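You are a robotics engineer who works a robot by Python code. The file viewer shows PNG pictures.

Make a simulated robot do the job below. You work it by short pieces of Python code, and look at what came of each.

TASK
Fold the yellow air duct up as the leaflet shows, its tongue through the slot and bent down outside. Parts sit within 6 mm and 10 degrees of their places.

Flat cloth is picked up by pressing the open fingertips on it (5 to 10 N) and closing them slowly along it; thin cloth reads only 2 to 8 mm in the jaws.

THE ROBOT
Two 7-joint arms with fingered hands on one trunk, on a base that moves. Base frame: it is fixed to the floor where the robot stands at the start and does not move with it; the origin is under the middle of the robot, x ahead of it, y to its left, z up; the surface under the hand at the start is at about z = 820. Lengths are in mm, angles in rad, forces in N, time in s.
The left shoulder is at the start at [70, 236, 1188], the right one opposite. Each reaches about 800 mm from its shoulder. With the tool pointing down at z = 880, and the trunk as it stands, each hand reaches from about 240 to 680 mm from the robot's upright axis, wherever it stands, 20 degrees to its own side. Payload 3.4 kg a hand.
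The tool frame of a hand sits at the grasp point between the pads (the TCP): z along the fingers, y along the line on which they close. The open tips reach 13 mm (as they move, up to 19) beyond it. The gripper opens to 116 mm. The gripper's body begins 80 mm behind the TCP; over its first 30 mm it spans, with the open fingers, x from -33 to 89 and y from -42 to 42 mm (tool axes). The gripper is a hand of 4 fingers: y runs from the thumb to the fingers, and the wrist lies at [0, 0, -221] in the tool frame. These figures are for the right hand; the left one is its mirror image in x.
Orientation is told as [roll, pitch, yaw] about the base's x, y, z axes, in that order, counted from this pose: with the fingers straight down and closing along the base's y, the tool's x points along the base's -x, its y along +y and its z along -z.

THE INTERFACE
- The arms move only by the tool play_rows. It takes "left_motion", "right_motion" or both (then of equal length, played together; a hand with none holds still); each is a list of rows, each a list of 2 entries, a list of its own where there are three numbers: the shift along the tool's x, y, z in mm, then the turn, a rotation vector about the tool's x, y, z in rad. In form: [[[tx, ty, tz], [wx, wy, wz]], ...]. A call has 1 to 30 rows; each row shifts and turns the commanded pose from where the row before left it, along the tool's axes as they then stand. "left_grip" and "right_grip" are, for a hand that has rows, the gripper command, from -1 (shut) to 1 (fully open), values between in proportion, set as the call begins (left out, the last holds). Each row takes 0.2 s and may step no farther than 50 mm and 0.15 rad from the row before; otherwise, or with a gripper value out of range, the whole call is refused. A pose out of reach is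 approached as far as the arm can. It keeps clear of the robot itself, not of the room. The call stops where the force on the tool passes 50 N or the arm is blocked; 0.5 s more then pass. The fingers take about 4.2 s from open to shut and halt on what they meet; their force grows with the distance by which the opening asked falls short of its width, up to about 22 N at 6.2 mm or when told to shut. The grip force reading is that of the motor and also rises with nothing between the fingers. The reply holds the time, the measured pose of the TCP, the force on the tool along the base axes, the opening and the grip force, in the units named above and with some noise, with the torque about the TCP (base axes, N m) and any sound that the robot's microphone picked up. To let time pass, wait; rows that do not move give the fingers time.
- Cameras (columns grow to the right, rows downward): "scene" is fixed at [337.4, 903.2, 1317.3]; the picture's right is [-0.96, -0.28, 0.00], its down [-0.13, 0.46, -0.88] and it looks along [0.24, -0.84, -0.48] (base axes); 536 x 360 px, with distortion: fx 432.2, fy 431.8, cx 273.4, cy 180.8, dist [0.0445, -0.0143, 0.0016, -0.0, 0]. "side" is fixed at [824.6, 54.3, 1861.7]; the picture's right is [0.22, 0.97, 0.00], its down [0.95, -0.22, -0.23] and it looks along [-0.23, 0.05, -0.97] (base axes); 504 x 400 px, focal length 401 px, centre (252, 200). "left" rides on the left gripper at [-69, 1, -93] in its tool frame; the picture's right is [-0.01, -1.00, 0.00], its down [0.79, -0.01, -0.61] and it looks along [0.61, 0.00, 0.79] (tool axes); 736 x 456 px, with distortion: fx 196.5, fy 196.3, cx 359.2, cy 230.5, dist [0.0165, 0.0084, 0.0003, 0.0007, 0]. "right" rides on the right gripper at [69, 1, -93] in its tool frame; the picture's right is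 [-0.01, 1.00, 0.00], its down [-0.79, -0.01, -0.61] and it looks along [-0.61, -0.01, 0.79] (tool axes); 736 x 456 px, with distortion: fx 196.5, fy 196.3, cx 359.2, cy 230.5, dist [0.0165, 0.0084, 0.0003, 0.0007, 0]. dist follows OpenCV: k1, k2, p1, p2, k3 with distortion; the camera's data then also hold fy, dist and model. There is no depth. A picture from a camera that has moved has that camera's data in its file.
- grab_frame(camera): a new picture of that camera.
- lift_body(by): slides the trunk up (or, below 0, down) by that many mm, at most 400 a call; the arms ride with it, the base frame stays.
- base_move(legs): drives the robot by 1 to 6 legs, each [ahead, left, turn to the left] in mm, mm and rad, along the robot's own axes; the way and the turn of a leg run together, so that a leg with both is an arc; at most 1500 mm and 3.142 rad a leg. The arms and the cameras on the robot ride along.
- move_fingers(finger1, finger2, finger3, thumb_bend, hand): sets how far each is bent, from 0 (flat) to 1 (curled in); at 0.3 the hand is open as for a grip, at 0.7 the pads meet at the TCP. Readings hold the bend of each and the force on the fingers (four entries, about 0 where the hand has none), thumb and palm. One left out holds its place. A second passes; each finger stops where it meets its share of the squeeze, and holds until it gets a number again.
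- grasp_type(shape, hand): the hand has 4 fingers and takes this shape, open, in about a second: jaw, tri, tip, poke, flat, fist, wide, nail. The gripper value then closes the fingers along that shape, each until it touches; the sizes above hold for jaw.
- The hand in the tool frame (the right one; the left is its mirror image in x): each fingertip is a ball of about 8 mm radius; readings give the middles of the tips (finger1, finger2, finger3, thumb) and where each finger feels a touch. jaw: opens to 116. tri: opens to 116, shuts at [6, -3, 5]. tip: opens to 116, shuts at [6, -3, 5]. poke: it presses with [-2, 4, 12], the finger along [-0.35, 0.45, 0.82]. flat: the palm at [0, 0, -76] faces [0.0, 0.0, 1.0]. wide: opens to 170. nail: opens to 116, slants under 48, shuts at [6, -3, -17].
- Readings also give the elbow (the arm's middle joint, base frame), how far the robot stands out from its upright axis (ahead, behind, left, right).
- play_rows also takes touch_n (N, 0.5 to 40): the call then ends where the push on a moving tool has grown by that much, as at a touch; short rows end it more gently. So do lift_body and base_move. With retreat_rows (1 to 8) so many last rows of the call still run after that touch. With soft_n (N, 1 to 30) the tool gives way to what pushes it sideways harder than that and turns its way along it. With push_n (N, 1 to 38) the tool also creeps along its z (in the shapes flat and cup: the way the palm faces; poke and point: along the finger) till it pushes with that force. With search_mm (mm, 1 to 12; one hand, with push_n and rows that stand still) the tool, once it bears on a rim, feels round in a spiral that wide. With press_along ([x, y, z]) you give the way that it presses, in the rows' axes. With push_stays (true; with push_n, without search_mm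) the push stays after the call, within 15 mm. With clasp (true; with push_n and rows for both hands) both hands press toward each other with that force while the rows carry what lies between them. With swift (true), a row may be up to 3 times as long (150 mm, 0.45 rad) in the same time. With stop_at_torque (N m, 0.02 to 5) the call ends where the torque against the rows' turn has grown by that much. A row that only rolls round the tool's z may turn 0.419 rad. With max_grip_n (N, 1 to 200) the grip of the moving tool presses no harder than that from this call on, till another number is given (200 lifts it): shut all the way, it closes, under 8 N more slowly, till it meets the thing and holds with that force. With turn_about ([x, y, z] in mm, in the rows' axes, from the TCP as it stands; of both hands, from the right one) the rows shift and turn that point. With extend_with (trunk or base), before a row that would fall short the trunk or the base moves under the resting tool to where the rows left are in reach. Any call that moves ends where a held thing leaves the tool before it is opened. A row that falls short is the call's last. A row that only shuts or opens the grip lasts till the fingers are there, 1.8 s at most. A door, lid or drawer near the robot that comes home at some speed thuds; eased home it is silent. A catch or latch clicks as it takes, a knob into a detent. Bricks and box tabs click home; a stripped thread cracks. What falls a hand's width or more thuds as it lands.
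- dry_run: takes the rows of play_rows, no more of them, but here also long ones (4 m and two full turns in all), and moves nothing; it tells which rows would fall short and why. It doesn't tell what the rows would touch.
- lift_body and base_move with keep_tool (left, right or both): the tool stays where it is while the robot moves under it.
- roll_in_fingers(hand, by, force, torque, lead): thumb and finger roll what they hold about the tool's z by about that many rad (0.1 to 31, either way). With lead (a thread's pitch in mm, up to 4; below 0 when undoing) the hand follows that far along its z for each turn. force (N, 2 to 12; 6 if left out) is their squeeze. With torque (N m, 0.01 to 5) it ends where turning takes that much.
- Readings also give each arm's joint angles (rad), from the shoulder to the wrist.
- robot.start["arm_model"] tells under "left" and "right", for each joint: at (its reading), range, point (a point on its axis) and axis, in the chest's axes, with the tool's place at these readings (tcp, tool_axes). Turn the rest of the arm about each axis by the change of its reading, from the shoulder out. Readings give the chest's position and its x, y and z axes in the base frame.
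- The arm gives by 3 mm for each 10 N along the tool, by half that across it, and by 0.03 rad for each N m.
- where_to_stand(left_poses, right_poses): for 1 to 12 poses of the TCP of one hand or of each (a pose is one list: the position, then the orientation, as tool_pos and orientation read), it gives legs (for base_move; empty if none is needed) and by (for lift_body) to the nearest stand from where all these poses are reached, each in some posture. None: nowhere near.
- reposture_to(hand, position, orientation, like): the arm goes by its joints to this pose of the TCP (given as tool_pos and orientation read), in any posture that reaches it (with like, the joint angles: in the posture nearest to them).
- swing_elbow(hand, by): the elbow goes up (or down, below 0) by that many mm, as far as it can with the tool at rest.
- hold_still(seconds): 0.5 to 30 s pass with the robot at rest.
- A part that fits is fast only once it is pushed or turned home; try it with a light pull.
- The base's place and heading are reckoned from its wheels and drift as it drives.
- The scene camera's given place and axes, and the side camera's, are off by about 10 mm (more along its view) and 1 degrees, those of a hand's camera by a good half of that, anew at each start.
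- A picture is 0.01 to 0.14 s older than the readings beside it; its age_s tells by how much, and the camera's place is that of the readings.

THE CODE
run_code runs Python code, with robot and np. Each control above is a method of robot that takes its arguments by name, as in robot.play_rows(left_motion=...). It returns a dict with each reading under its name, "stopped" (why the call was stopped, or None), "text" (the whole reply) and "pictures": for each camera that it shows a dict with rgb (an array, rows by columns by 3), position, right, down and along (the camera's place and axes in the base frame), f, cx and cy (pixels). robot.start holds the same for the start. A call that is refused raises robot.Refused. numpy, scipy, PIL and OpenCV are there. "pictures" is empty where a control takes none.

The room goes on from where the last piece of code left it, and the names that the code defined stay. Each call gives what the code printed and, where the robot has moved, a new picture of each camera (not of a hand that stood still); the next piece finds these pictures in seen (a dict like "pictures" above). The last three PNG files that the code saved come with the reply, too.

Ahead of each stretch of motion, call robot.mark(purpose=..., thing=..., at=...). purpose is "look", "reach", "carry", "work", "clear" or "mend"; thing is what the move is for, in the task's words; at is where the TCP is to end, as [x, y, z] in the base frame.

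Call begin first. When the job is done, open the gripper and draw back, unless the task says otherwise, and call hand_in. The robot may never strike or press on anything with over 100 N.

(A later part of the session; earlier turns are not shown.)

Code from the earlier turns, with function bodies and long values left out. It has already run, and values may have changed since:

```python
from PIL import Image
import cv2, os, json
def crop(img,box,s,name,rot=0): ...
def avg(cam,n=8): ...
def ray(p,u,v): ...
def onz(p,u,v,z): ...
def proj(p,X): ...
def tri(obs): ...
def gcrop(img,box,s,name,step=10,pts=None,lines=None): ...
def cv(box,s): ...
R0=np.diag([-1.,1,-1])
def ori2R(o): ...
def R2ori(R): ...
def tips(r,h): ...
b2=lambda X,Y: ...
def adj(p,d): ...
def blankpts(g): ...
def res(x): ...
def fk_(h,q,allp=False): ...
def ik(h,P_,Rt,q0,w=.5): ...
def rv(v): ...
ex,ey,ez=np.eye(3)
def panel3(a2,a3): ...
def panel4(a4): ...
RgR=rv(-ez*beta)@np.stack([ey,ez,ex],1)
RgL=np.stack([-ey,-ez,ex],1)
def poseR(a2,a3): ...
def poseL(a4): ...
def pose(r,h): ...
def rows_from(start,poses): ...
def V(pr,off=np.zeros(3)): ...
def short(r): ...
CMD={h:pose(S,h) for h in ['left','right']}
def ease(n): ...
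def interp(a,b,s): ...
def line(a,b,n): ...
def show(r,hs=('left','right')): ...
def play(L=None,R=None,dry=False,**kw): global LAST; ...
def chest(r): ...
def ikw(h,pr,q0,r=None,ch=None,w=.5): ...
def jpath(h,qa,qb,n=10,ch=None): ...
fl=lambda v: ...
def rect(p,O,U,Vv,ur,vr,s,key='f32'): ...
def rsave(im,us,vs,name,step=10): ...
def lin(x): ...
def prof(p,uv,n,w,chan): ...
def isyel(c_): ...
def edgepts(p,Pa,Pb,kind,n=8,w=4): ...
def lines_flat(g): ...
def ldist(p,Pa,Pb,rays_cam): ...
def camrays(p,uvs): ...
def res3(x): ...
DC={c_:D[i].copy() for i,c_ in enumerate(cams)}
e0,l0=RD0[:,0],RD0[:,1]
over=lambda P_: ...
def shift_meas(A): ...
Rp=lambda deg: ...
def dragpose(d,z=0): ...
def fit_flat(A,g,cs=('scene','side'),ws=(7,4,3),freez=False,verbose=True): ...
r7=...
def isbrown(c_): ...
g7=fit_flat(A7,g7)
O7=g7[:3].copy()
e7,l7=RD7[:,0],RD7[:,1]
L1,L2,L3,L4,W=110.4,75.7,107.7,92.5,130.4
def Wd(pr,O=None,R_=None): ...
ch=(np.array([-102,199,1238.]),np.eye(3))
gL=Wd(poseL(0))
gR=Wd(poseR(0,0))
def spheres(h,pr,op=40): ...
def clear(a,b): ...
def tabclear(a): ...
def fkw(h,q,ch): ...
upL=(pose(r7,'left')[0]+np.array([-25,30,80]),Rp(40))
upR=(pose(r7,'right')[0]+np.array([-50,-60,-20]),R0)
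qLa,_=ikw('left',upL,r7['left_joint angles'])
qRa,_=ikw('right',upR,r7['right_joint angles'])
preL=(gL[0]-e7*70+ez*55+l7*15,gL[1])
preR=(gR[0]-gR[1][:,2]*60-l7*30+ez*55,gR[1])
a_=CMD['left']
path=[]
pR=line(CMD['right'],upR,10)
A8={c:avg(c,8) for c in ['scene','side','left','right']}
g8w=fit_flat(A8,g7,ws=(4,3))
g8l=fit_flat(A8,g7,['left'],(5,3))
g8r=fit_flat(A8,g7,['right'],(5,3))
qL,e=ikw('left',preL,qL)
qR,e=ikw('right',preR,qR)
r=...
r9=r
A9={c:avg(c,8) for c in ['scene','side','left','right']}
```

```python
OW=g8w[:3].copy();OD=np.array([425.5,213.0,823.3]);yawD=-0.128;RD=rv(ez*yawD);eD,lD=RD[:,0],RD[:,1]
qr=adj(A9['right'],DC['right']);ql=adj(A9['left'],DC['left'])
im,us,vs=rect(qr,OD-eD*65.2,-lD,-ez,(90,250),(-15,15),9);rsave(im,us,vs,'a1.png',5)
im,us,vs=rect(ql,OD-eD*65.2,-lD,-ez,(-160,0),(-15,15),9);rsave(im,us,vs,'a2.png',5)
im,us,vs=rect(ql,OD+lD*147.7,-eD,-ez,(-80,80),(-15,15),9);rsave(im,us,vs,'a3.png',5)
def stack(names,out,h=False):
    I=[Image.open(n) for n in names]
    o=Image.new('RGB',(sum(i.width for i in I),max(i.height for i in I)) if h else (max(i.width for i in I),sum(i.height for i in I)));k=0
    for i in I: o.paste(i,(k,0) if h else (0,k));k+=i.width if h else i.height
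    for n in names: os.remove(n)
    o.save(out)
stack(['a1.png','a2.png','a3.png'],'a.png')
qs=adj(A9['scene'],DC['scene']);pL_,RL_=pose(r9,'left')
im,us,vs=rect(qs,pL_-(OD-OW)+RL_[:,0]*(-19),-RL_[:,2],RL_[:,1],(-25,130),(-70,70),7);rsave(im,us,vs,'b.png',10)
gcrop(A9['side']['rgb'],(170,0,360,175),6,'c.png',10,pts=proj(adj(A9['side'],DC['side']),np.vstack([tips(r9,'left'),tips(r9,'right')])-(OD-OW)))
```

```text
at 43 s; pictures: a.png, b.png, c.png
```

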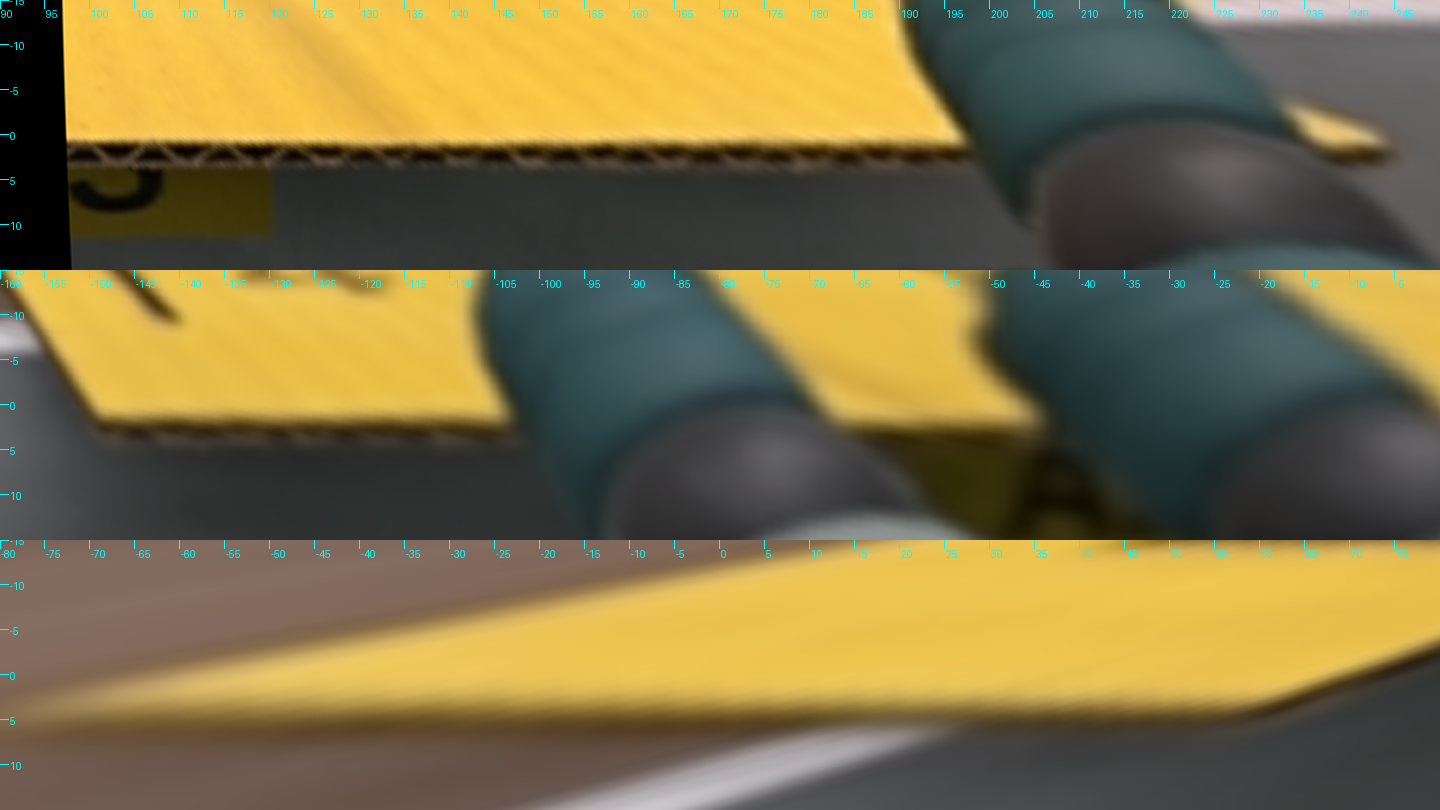

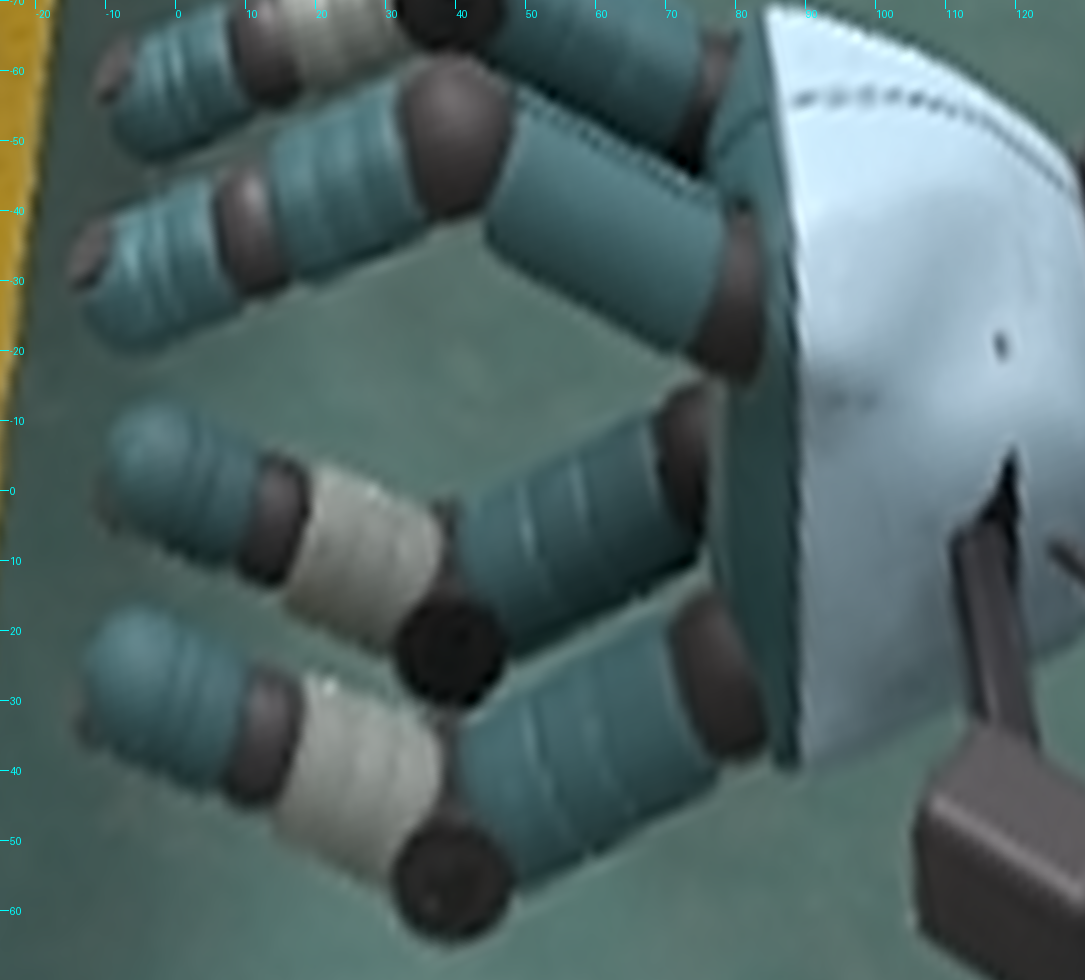

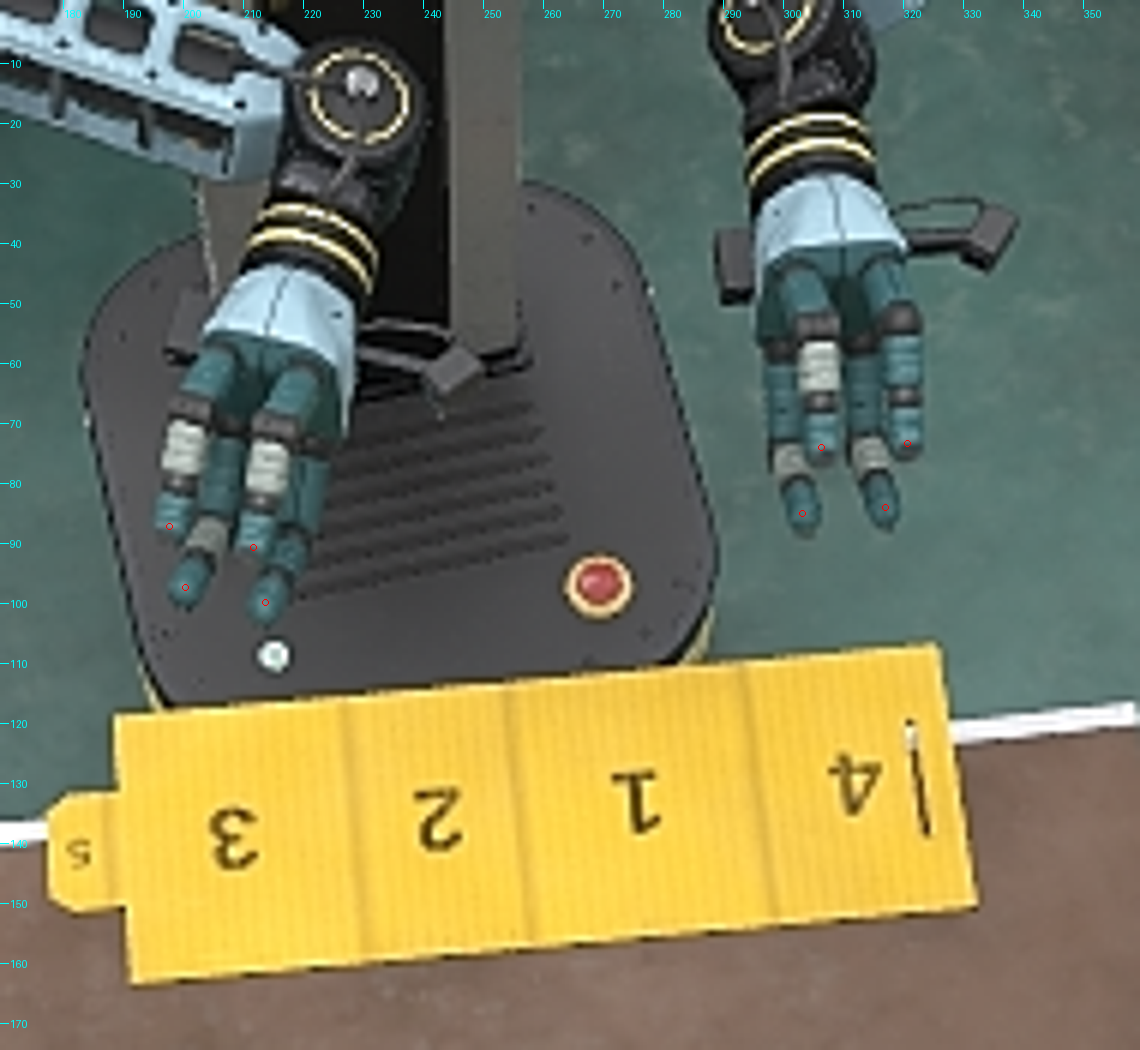

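```python
OD=np.array([425.5,212.5,821.3])
pgR=np.array([-65.2+15.5,-43.5,0.])-RgR[:,2]*5
pgL=np.array([-65.2+12,36,0.])-RgL[:,2]*5
gL=Wd(poseL(0));gR=Wd(poseR(0,0))
def bez(a,c_,b,n):
    return [((1-s)**2*a[0]+2*s*(1-s)*c_+s*s*b[0],interp(a,b,s)[1]) for s in ease(n)]
def bez3(a,c1,c2,b,n):
    return [((1-s)**3*a[0]+3*s*(1-s)**2*c1+3*s*s*(1-s)*c2+s**3*b[0],interp(a,b,s)[1]) for s in ease(n)]
pL=bez3(CMD['left'],gL[0]-gL[1][:,2]*60,gL[0]-gL[1][:,2]*45,gL,10);pR=bez3(CMD['right'],gR[0]-gR[1][:,2]*65,gR[0]-gR[1][:,2]*50,gR,10)
rad=np.radians
fR=[Wd(poseR(rad(a),0)) for a in (30,60,90,110)]+[Wd(poseR(rad(90),rad(a))) for a in (30,60,95,95,95,95)]
fL=[gL]*7+[Wd(poseL(rad(a))) for a in (30,60,95)]
if play(L=pL+fL,R=pR+fR,dry=True):
    robot.mark(purpose='reach',thing='yellow air duct',at=fl(gR[0]))
    r=play(L=pL,R=pR,left_grip=-1+2*24/170,right_grip=-1+2*24/116);r10=r
    A10={c:avg(c,8) for c in ['scene','side','left','right']}
    print(gL[0],gR[0])
```

```text
['every row is in reach']
t 45.3 stopped: None {}
left [378.8, 310.3, 822.6] [-1.572, 0.005, 1.439] F [-0.1, 0.3, -0.1] T [0.01, 0.01, -0.04] open 23.7 gf 0.1 [0.0, 0.1, 0.0, 0.0, 0.1, 0.0] q [-0.002, 0.449, -0.932, 1.47, -1.749, -0.826, -0.927]
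right [348.4, 46.9, 822.1] [1.574, -0.001, -2.045] F [-0.3, 0.9, -0.4] T [-0.01, 0.01, 0.01] open 23.0 gf 0.0 [0.1, 0.0, 0.1, 0.0, 0.0, 0.1] q [0.086, 0.222, -1.075, 1.323, -1.412, -1.491, 1.967]
{"left joints allow a turn about the tool's z of": [2.094, -3.84], "right joints allow a turn about the tool's z of": [1.047, -5.061]}
[379.418 310.383 821.3  ] [349.503  48.167 821.3  ]
at 45 s; pictures: scene, right, left, side
```

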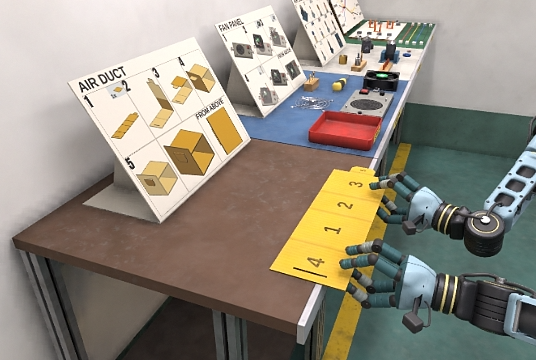

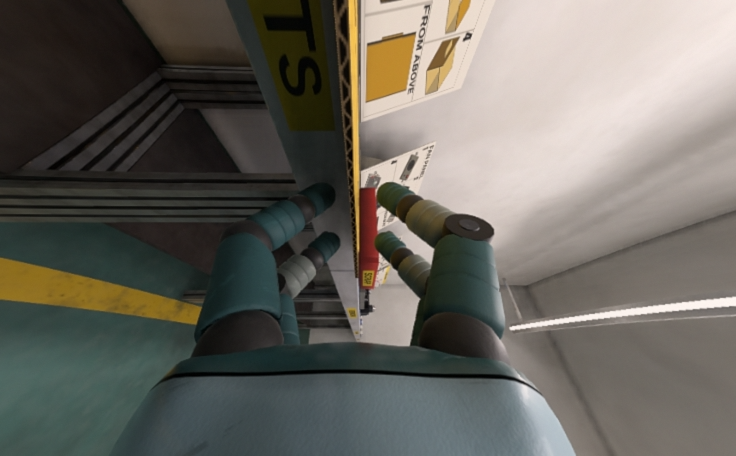

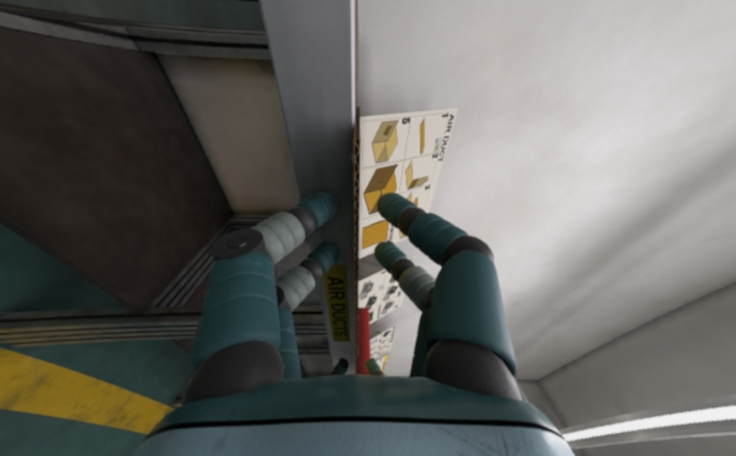

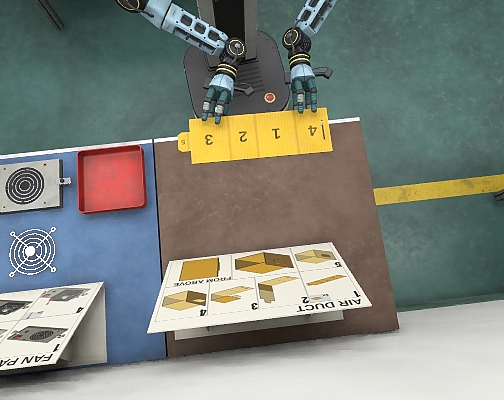

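```python
def gam(p,g_=0.6): return (255*(np.clip(p['f32'],0,255)/255)**g_).astype(np.uint8)
gcrop(gam(A10['right']),(295,165,420,275),6,'a1.png',10)
gcrop(gam(A10['left']),(295,175,420,285),6,'a2.png',10)
stack(['a1.png','a2.png'],'a.png',True)
qs=adj(A10['side'],DC['side'])
im,us,vs=rect(qs,OW,-lD,-eD,(-170,290),(-130,85),3.2);rsave(im,us,vs,'b.png',20)
gcrop(gam(A10['right']),(320,0,380,120),8,'c.png',10)
for h in('left','right'):print((tips(r10,h)-OD)@RD)
```

```text
[[-54.507 109.723 -18.589]
 [-54.552  71.723 -18.499]
 [-54.299  71.72   21.102]
 [-54.056 109.62   21.113]]
[[ -44.314 -157.203   21.595]
 [ -57.143 -194.248   20.936]
 [ -57.028 -194.014  -19.364]
 [ -44.451 -158.259  -18.903]]
at 45 s; pictures: a.png, b.png, c.png
```

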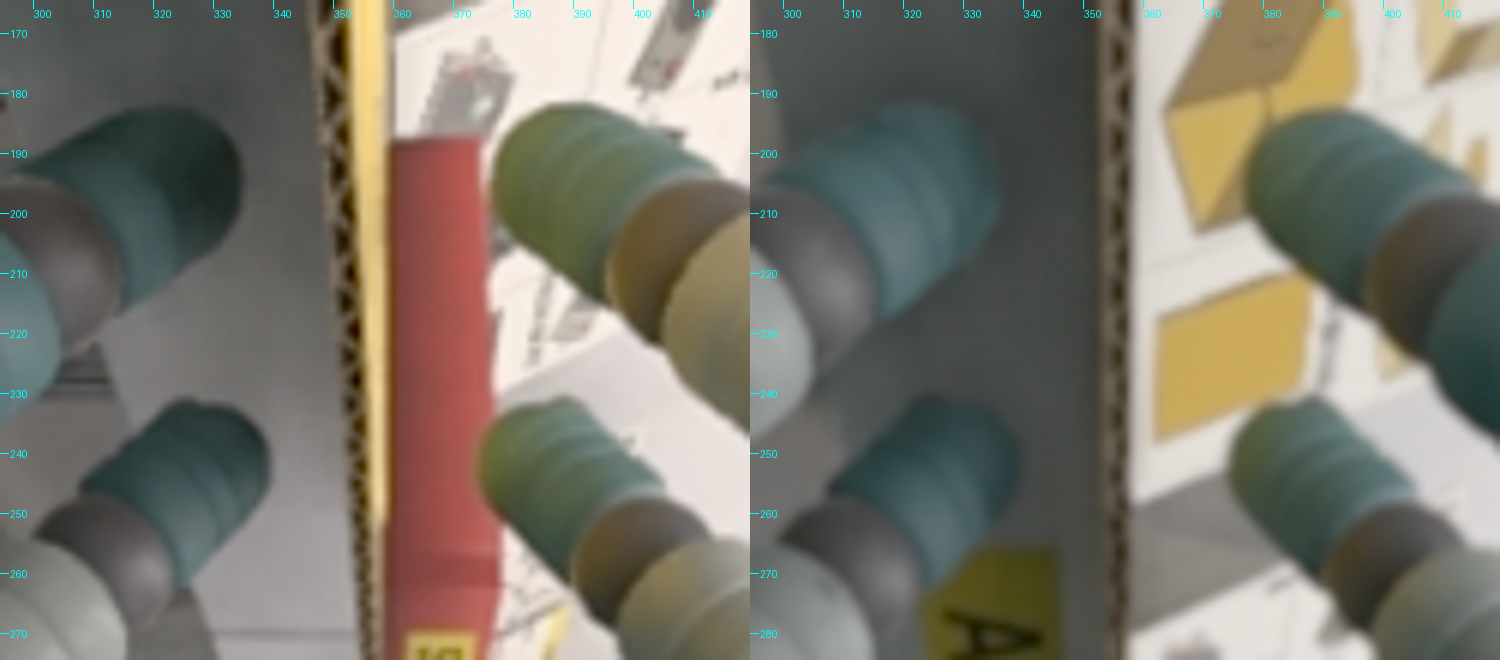

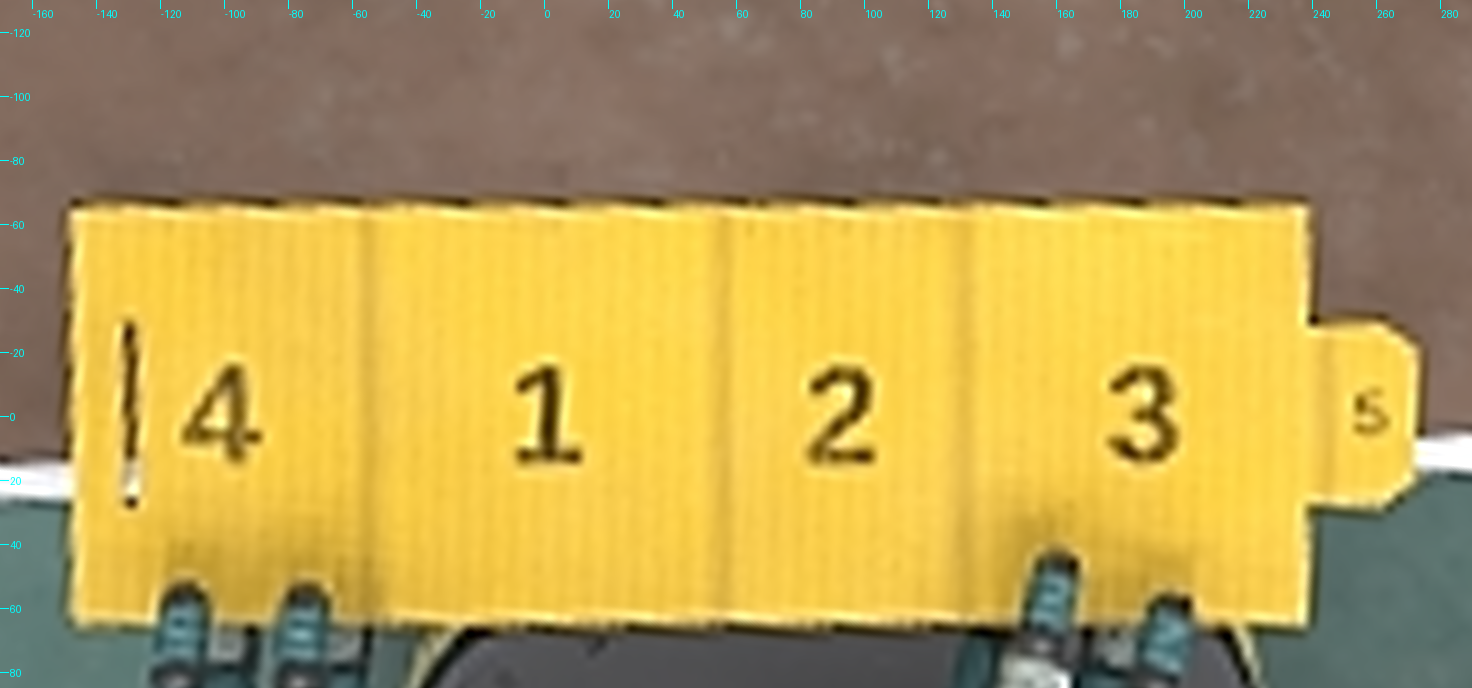

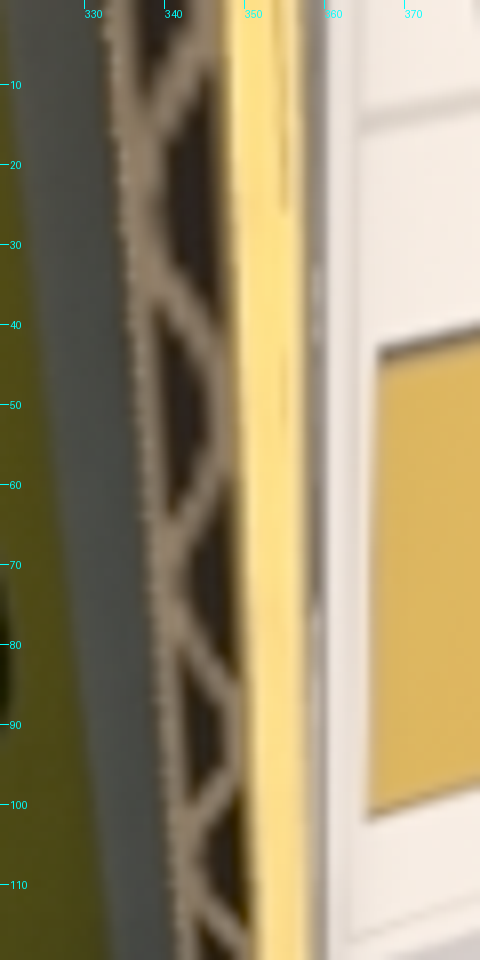

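```python
offL=np.array([0.8,0,-0.6]);offR=np.array([1.0,0,-1.7])
gL=(gL[0]+RD@offL,gL[1]);gR=(gR[0]+RD@offR,gR[1])
r=play(L=[gL]*9,R=[gR]*9,left_grip=-1,right_grip=-1);r11=r
print(r['text'])
A11={c:avg(c,8) for c in ['scene','side','left','right']}
gcrop(gam(A11['right']),(295,165,420,275),6,'a1.png',10)
gcrop(gam(A11['left']),(295,175,420,285),6,'a2.png',10)
stack(['a1.png','a2.png'],'a.png',True)
g11=fit_flat(A11,g8w,ws=(4,3))
```

```text
t 47.2 stopped: None {}
left [379.0, 310.4, 822.3] [-1.572, 0.003, 1.439] F [0.5, -0.2, 1.1] T [0.04, -0.06, 0.04] open 0.0 gf 22.3 [20.4, 20.0, 19.6, 0.0, 22.0, 0.0] q [0.0, 0.449, -0.932, 1.468, -1.749, -0.826, -0.927]
right [349.2, 46.6, 819.7] [1.574, -0.001, -2.046] F [-0.2, -0.6, 0.0] T [0.0, -0.02, -0.05] open 0.6 gf 21.5 [20.7, 19.5, 19.6, 0.0, 20.4, 0.1] q [0.089, 0.215, -1.075, 1.306, -1.412, -1.489, 1.976]
{'left_mean force': [0.35, 0.05, 0.63], 'left_touch': [[-18.5, 1.7, 4.9], [19.1, 2.4, 4.0], [18.2, -1.5, 4.4], [-18.9, -1.2, 3.5]], 'right_mean force': [-0.19, -0.3, 0.02], 'right_touch': [[19.0, 2.4, 3.8], [-19.5, 1.5, 4.0], [-18.7, -2.7, 4.5], [19.2, -1.7, 3.3]], "left joints allow a turn about the tool's z of": [2.094, -3.84], "right joints allow a turn about the tool's z of": [0.873, -5.061]}
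t: 47.2
left_tool_pos: [379.0, 310.4, 822.3]
left_orientation: [-1.572, 0.003, 1.439]
left_contact_force: [0.5, -0.2, 1.1]
left_mean force: [0.35, 0.05, 0.63]
left_torque: [0.04, -0.06, 0.04]
left_opening: 0.0
left_finger_force: 22.3
left_shape: wide
left_bend: [0.71, 0.71, 0.71, 0.72]
left_finger forces: [20.4, 20.0, 19.6, 0.0, 22.0, 0.0]
left_fingertips: [[-18.6, 6.3, 4.7], [18.7, 7.0, 4.1], [18.8, -5.8, 4.0], [-19.1, -6.6, 4.0]]
left_touch: [[-18.5, 1.7, 4.9], [19.1, 2.4, 4.0], [18.2, -1.5, 4.4], [-18.9, -1.2, 3.5]]
left_joint angles: [0.0, 0.449, -0.932, 1.468, -1.749, -0.826, -0.927]
left_elbow: [-19.7, 529.6, 980.0]
right_tool_pos: [349.2, 46.6, 819.7]
right_orientation: [1.574, -0.001, -2.046]
right_contact_force: [-0.2, -0.6, 0.0]
right_mean force: [-0.19, -0.3, 0.02]
right_torque: [0.0, -0.02, -0.05]
right_opening: 0.6
right_finger_force: 21.5
right_shape: jaw
right_bend: [0.71, 0.71, 0.71, 0.72]
right_finger forces: [20.7, 19.5, 19.6, 0.0, 20.4, 0.1]
right_fingertips: [[19.3, 6.7, 3.9], [-18.8, 6.1, 4.3], [-18.7, -5.5, 4.4], [18.9, -6.1, 2.9]]
right_touch: [[19.0, 2.4, 3.8], [-19.5, 1.5, 4.0], [-18.7, -2.7, 4.5], [19.2, -1.7, 3.3]]
right_joint angles: [0.089, 0.215, -1.075, 1.306, -1.412, -1.489, 1.976]
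right_elbow: [2.3, -75.5, 965.0]
left joints allow a turn about the tool's z of: [2.094, -3.84]
right joints allow a turn about the tool's z of: [0.873, -5.061]
trunk travel left (down, up): [-743.0, 197.0]
robot x, y, heading: [-104.1, 197.2, 0.004]
stands out: [504.0, 263.0, 411.0, 345.0]
chest position: [-103.3, 194.3, 1235.9]
chest axes: [[1.0, 0.0035, -0.0014], [-0.0035, 1.0, -0.0002], [0.0014, 0.0003, 1.0]]
104 0.78 [422.836 213.438 823.134  -0.132]
101 0.7 [422.971 213.403 823.134  -0.132]
at 47 s; pictures: scene, right, left, side, a.png
```

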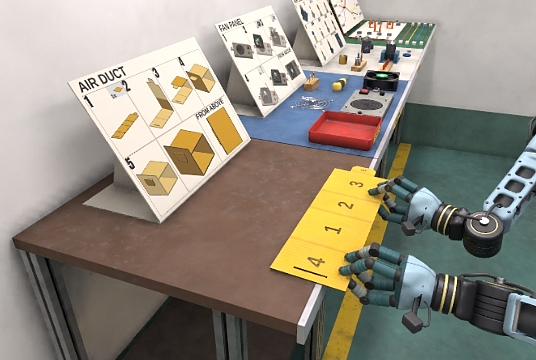

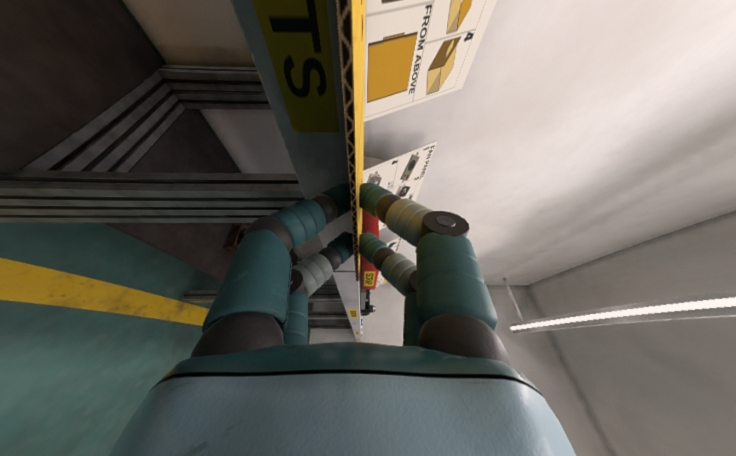

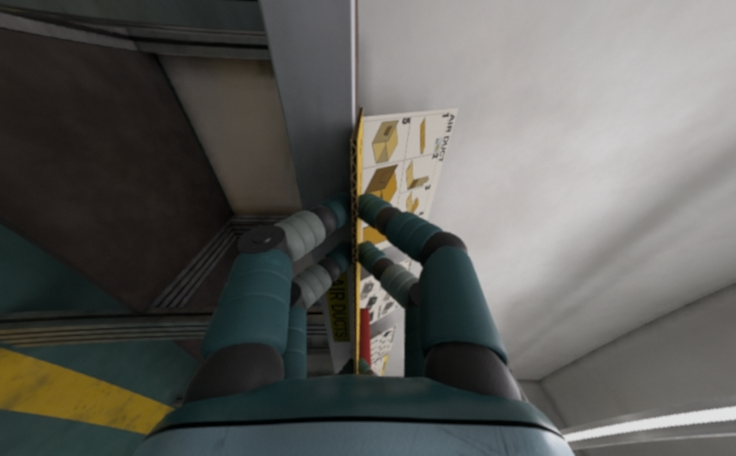

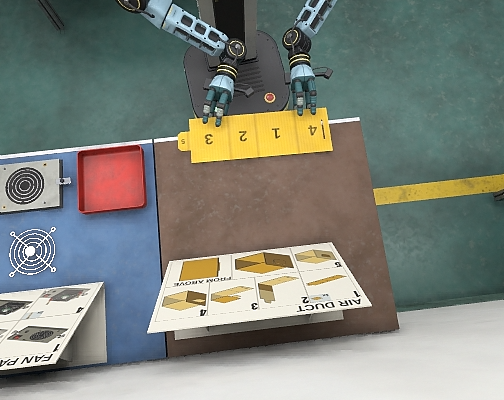

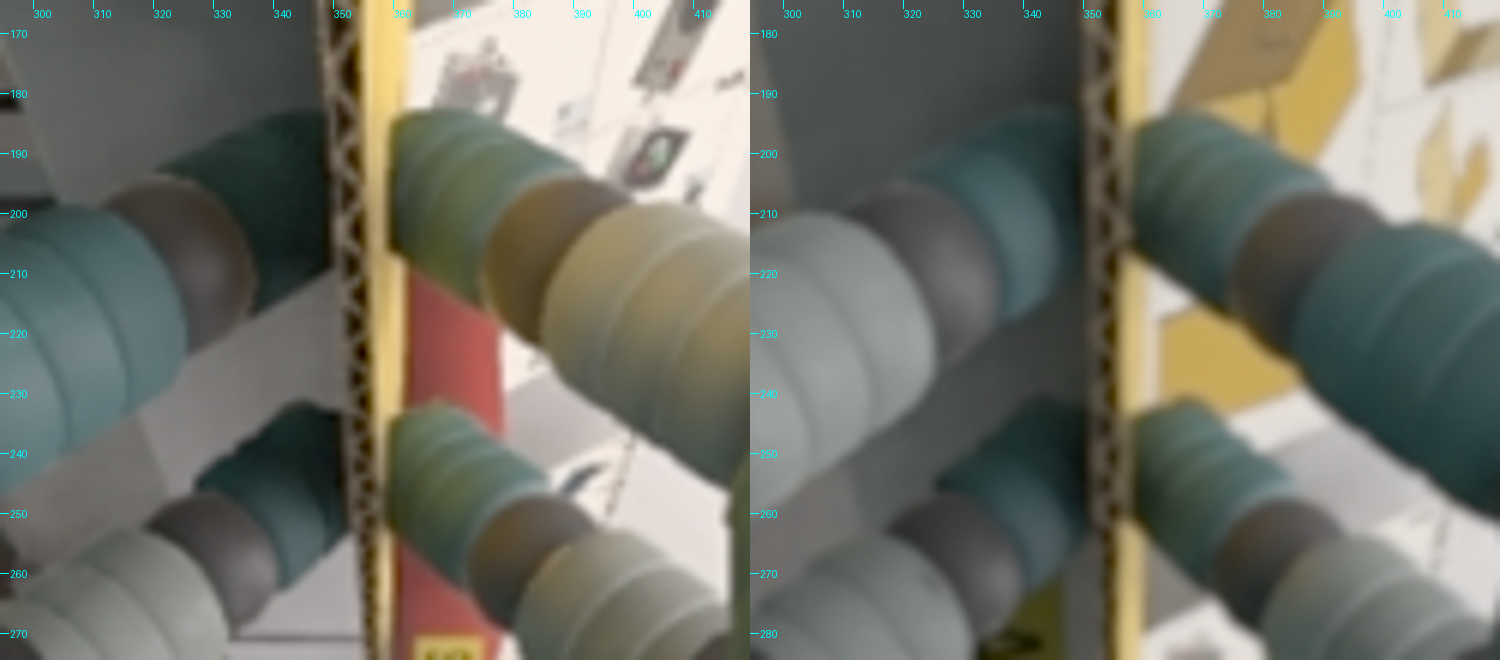

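```python
OR_=OD+RD@np.array([1.0,1.3,-1.0]);OL_=OD+RD@np.array([.8,1.0,.1])
pgR=pgR-ey*1.3;pgL=pgL-ey*1.0
PR=lambda a2,a3:Wd(poseR(rad(a2),rad(a3)),OR_)
PL=lambda a4:Wd(poseL(rad(a4)),OL_)
print(PR(0,0)[0]-gR[0],PL(0)[0]-gL[0])
robot.mark(purpose='work',thing='yellow air duct, panel 2',at=fl(PR(90,0)[0]))
pR=[PR(45*s,0) for s in ease(10)]
r=play(L=[PL(0)]*10,R=pR);r12=r
A12={c:avg(c,8) for c in ['scene','side','left','right']}
TC,TL_,TW,SL=5.5,34.,56.3,74.4
def model(a2,a3,a4,a5=0,O=None,R_=None,a1=0,t=1.25):
    O=OW-ez*1.8 if O is None else O;R_=RD if R_ is None else R_
    h41=np.array([0,L1/2,0]);R1=rv(-ex*rad(a1));h12=h41+R1@(-ey*L1);R2=rv(-ex*rad(a1+a2));h23=h12+R2@(-ey*L2);R3=rv(-ex*rad(a1+a2+a3))
    h5=h23+R3@(-ey*(L3+TC));R5=rv(-ex*rad(a1+a2+a3+a5));R4=rv(ex*rad(a4-a1));w=W/2;tw=TW/2
    P_={1:(h41,R1,[(-w,0),(w,0),(w,-L1),(-w,-L1),(-w,0)]),2:(h12,R2,[(w,0),(w,-L2),(-w,-L2),(-w,0)]),
     3:(h23,R3,[(w,0),(w,-L3),(tw,-L3),(tw,-L3-TC),(-tw,-L3-TC),(-tw,-L3),(-w,-L3),(-w,0)]),
     5:(h5,R5,[(tw,0),(tw,-18.5),(tw-8,-(TL_-TC)),(-tw+8,-(TL_-TC)),(-tw,-18.5),(-tw,0)]),
     4:(h41,R4,[(w,0),(w,L4),(-w,L4),(-w,0)]),'s':(h41,R4,[(29.3,SL-2),(29.3,SL+2),(-29.3,SL+2),(-29.3,SL-2),(29.3,SL-2)])}
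    return {k:np.array([O+R_@(o+Rk@np.array([a,b,t])) for a,b in pts]) for k,(o,Rk,pts) in P_.items()}
def overlay(A,c_,box,s,name,*a,g_=1,**k):
    q=adj(A[c_],DC[c_]);gcrop(gam(q,g_),box,s,name,10,lines=[proj(q,v) for v in model(*a,**k).values()])
overlay(A12,'scene',(255,100,455,310),5,'a.png',45,0,0)
overlay(A12,'side',(175,70,345,175),7,'b.png',45,0,0)
```

```text
[ 0.  -0.   0.7] [0.  0.  0.7]
t 49.7 stopped: None {}
left [380.4, 312.6, 820.0] [-1.571, 0.001, 1.446] F [0.7, 3.8, 1.3] T [0.03, 0.0, 0.11] open 0.0 gf 22.1 [20.8, 19.8, 20.1, 0.1, 22.6, 0.0] q [0.0, 0.445, -0.929, 1.463, -1.747, -0.827, -0.93]
right [354.3, 82.1, 905.0] [1.903, -0.729, -2.181] F [-0.8, -3.8, 0.9] T [-0.09, -0.06, -0.09] open 0.6 gf 22.3 [19.1, 20.3, 19.7, 0.0, 21.4, 0.0] q [0.164, 0.255, -1.175, 1.422, -1.571, -1.562, 1.138]
{'left_touch': [[-19.0, 1.3, 4.5], [19.4, 2.9, 3.7], [18.4, -1.3, 4.0], [-18.7, -1.2, 4.3]], 'right_touch': [[18.6, 2.2, 4.2], [-19.1, 1.9, 4.1], [-18.6, -1.1, 4.5], [18.4, -1.0, 3.2]], "left joints allow a turn about the tool's z of": [2.094, -3.84], "right joints allow a turn about the tool's z of": [1.745, -4.014]}
at 50 s; pictures: scene, right, side, a.png, b.png
```

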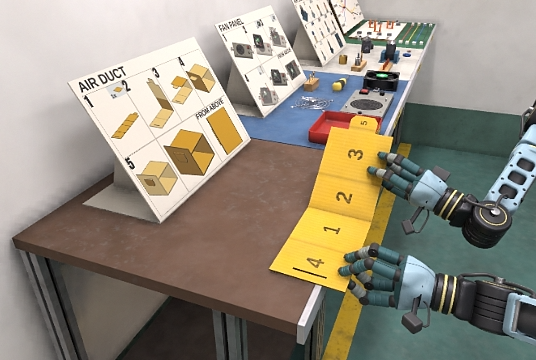

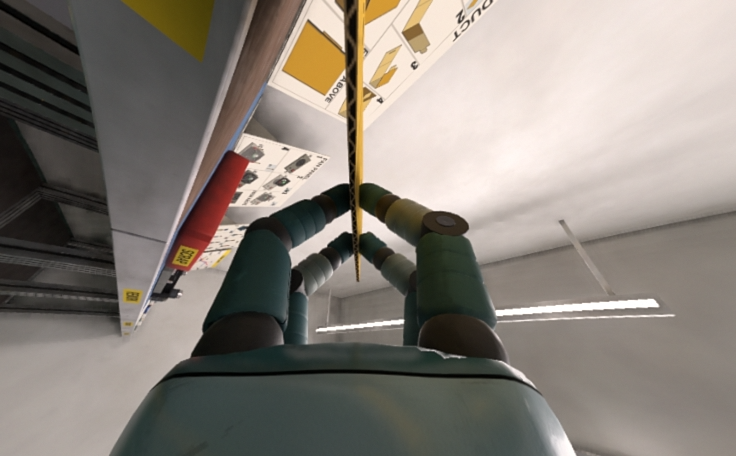

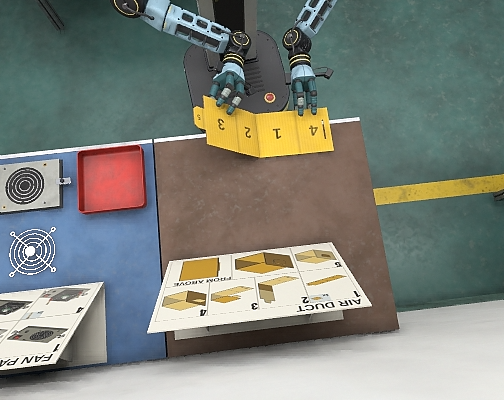

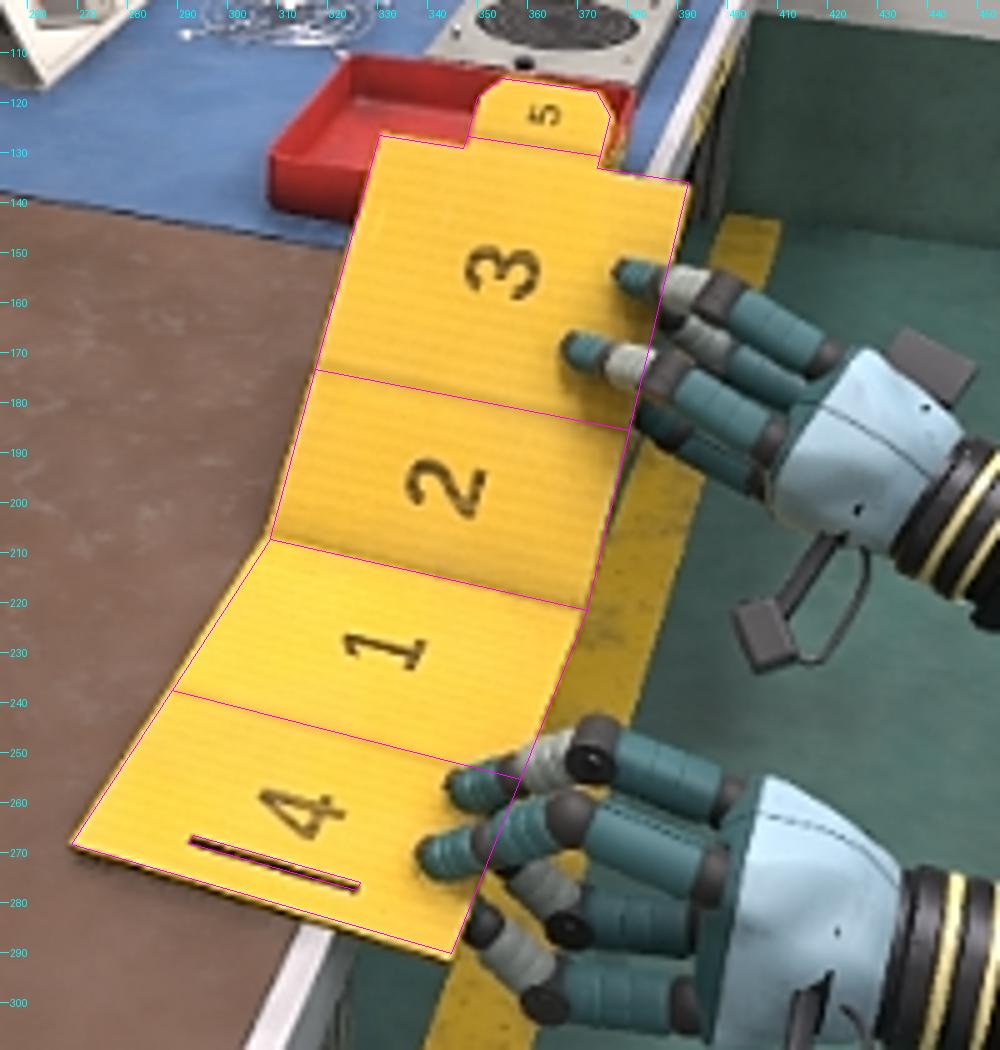

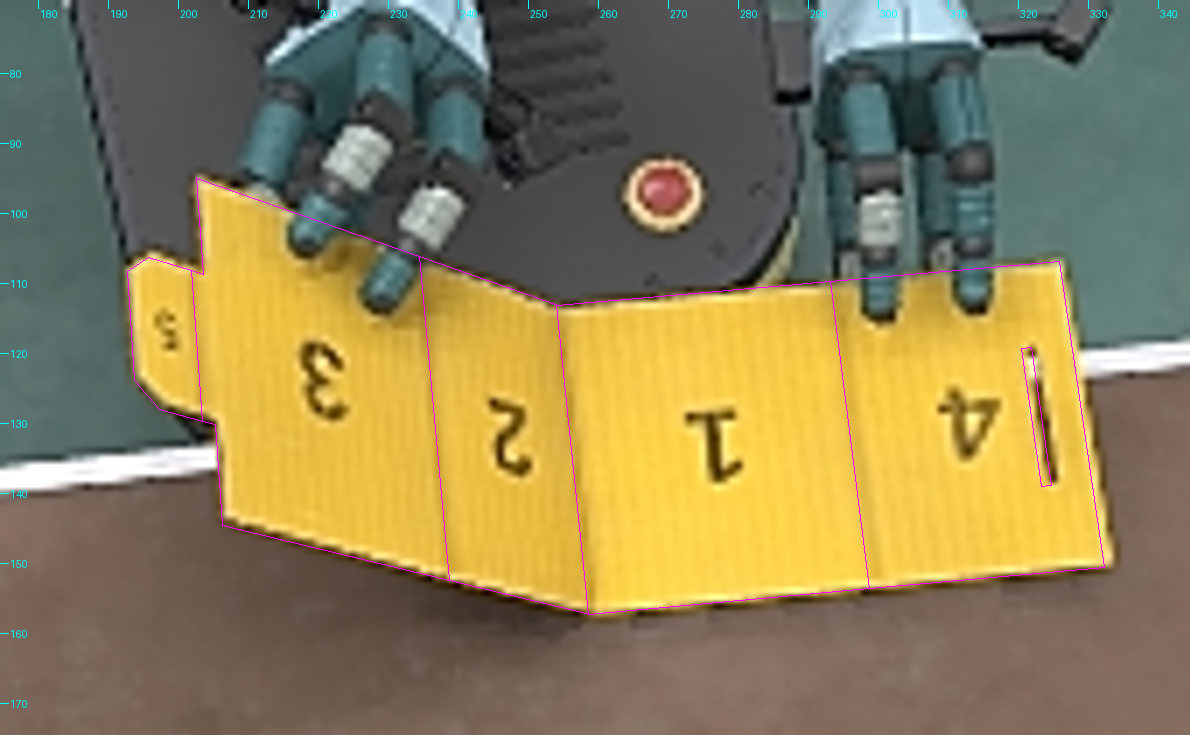

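```python
HH=1.25
def panel3(a2,a3):
    h12=np.array([0,-L1/2,HH]);h23=h12+rv(-ex*a2)@(-ey*L2);R_=rv(-ex*(a2+a3))
    return h23-R_@(ez*HH),R_
def panel4(a4):
    R_=rv(ex*a4);return np.array([0,L1/2,HH])-R_@(ez*HH),R_
r=play(R=[PR(45+45*s,0) for s in ease(9)]+[PR(90,0)]*2);r13=r;show(r,['left'])
A13={c:avg(c,8) for c in ['scene','side','left','right']}
overlay(A13,'scene',(255,70,455,310),5,'a.png',90,0,0)
overlay(A13,'side',(195,70,345,175),7,'b.png',90,0,0)
print(PR(90,0)[0],PL(0)[0])
```

```text
t 52.0 stopped: None {}
right [365.1, 164.9, 941.5] [-3.136, -1.219, 3.006] F [0.4, -2.2, 0.4] T [-0.04, -0.14, -0.01] open 0.6 gf 22.3 [19.1, 21.2, 20.7, 0.1, 20.7, 0.1] q [0.243, 0.197, -1.262, 1.396, -1.682, -1.426, 0.351]
{'left_mean force': [-0.53, 2.92, 2.68], 'left_touch': [[-18.9, 2.4, 3.9], [18.8, 2.3, 4.1], [19.0, -0.5, 4.0], [-18.9, -1.3, 4.5]], 'right_mean force': [0.2, -0.87, 0.83], 'right_touch': [[19.3, 2.1, 4.1], [-18.6, 1.9, 3.9], [-19.5, -1.1, 4.0], [18.2, -1.8, 4.2]], "right joints allow a turn about the tool's z of": [2.618, -3.316]}
t 52.0 stopped: None {}
left [379.5, 310.5, 821.6] [-1.569, 0.003, 1.446] F [-0.7, 2.8, 2.5] T [0.02, 0.01, 0.08] open 0.0 gf 22.2 [20.2, 19.7, 20.5, 0.0, 21.8, 0.0] q [0.0, 0.445, -0.929, 1.464, -1.747, -0.827, -0.93]
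{'left_mean force': [-0.53, 2.92, 2.68], 'left_touch': [[-18.9, 2.4, 3.9], [18.8, 2.3, 4.1], [19.0, -0.5, 4.0], [-18.9, -1.3, 4.5]], 'right_mean force': [0.2, -0.87, 0.83], 'right_touch': [[19.3, 2.1, 4.1], [-18.6, 1.9, 3.9], [-19.5, -1.1, 4.0], [18.2, -1.8, 4.2]], "right joints allow a turn about the tool's z of": [2.618, -3.316]}
[365.498 164.618 940.34 ] [380.211 310.281 821.4  ]
at 52 s; pictures: scene, right, side, a.png, b.png
```

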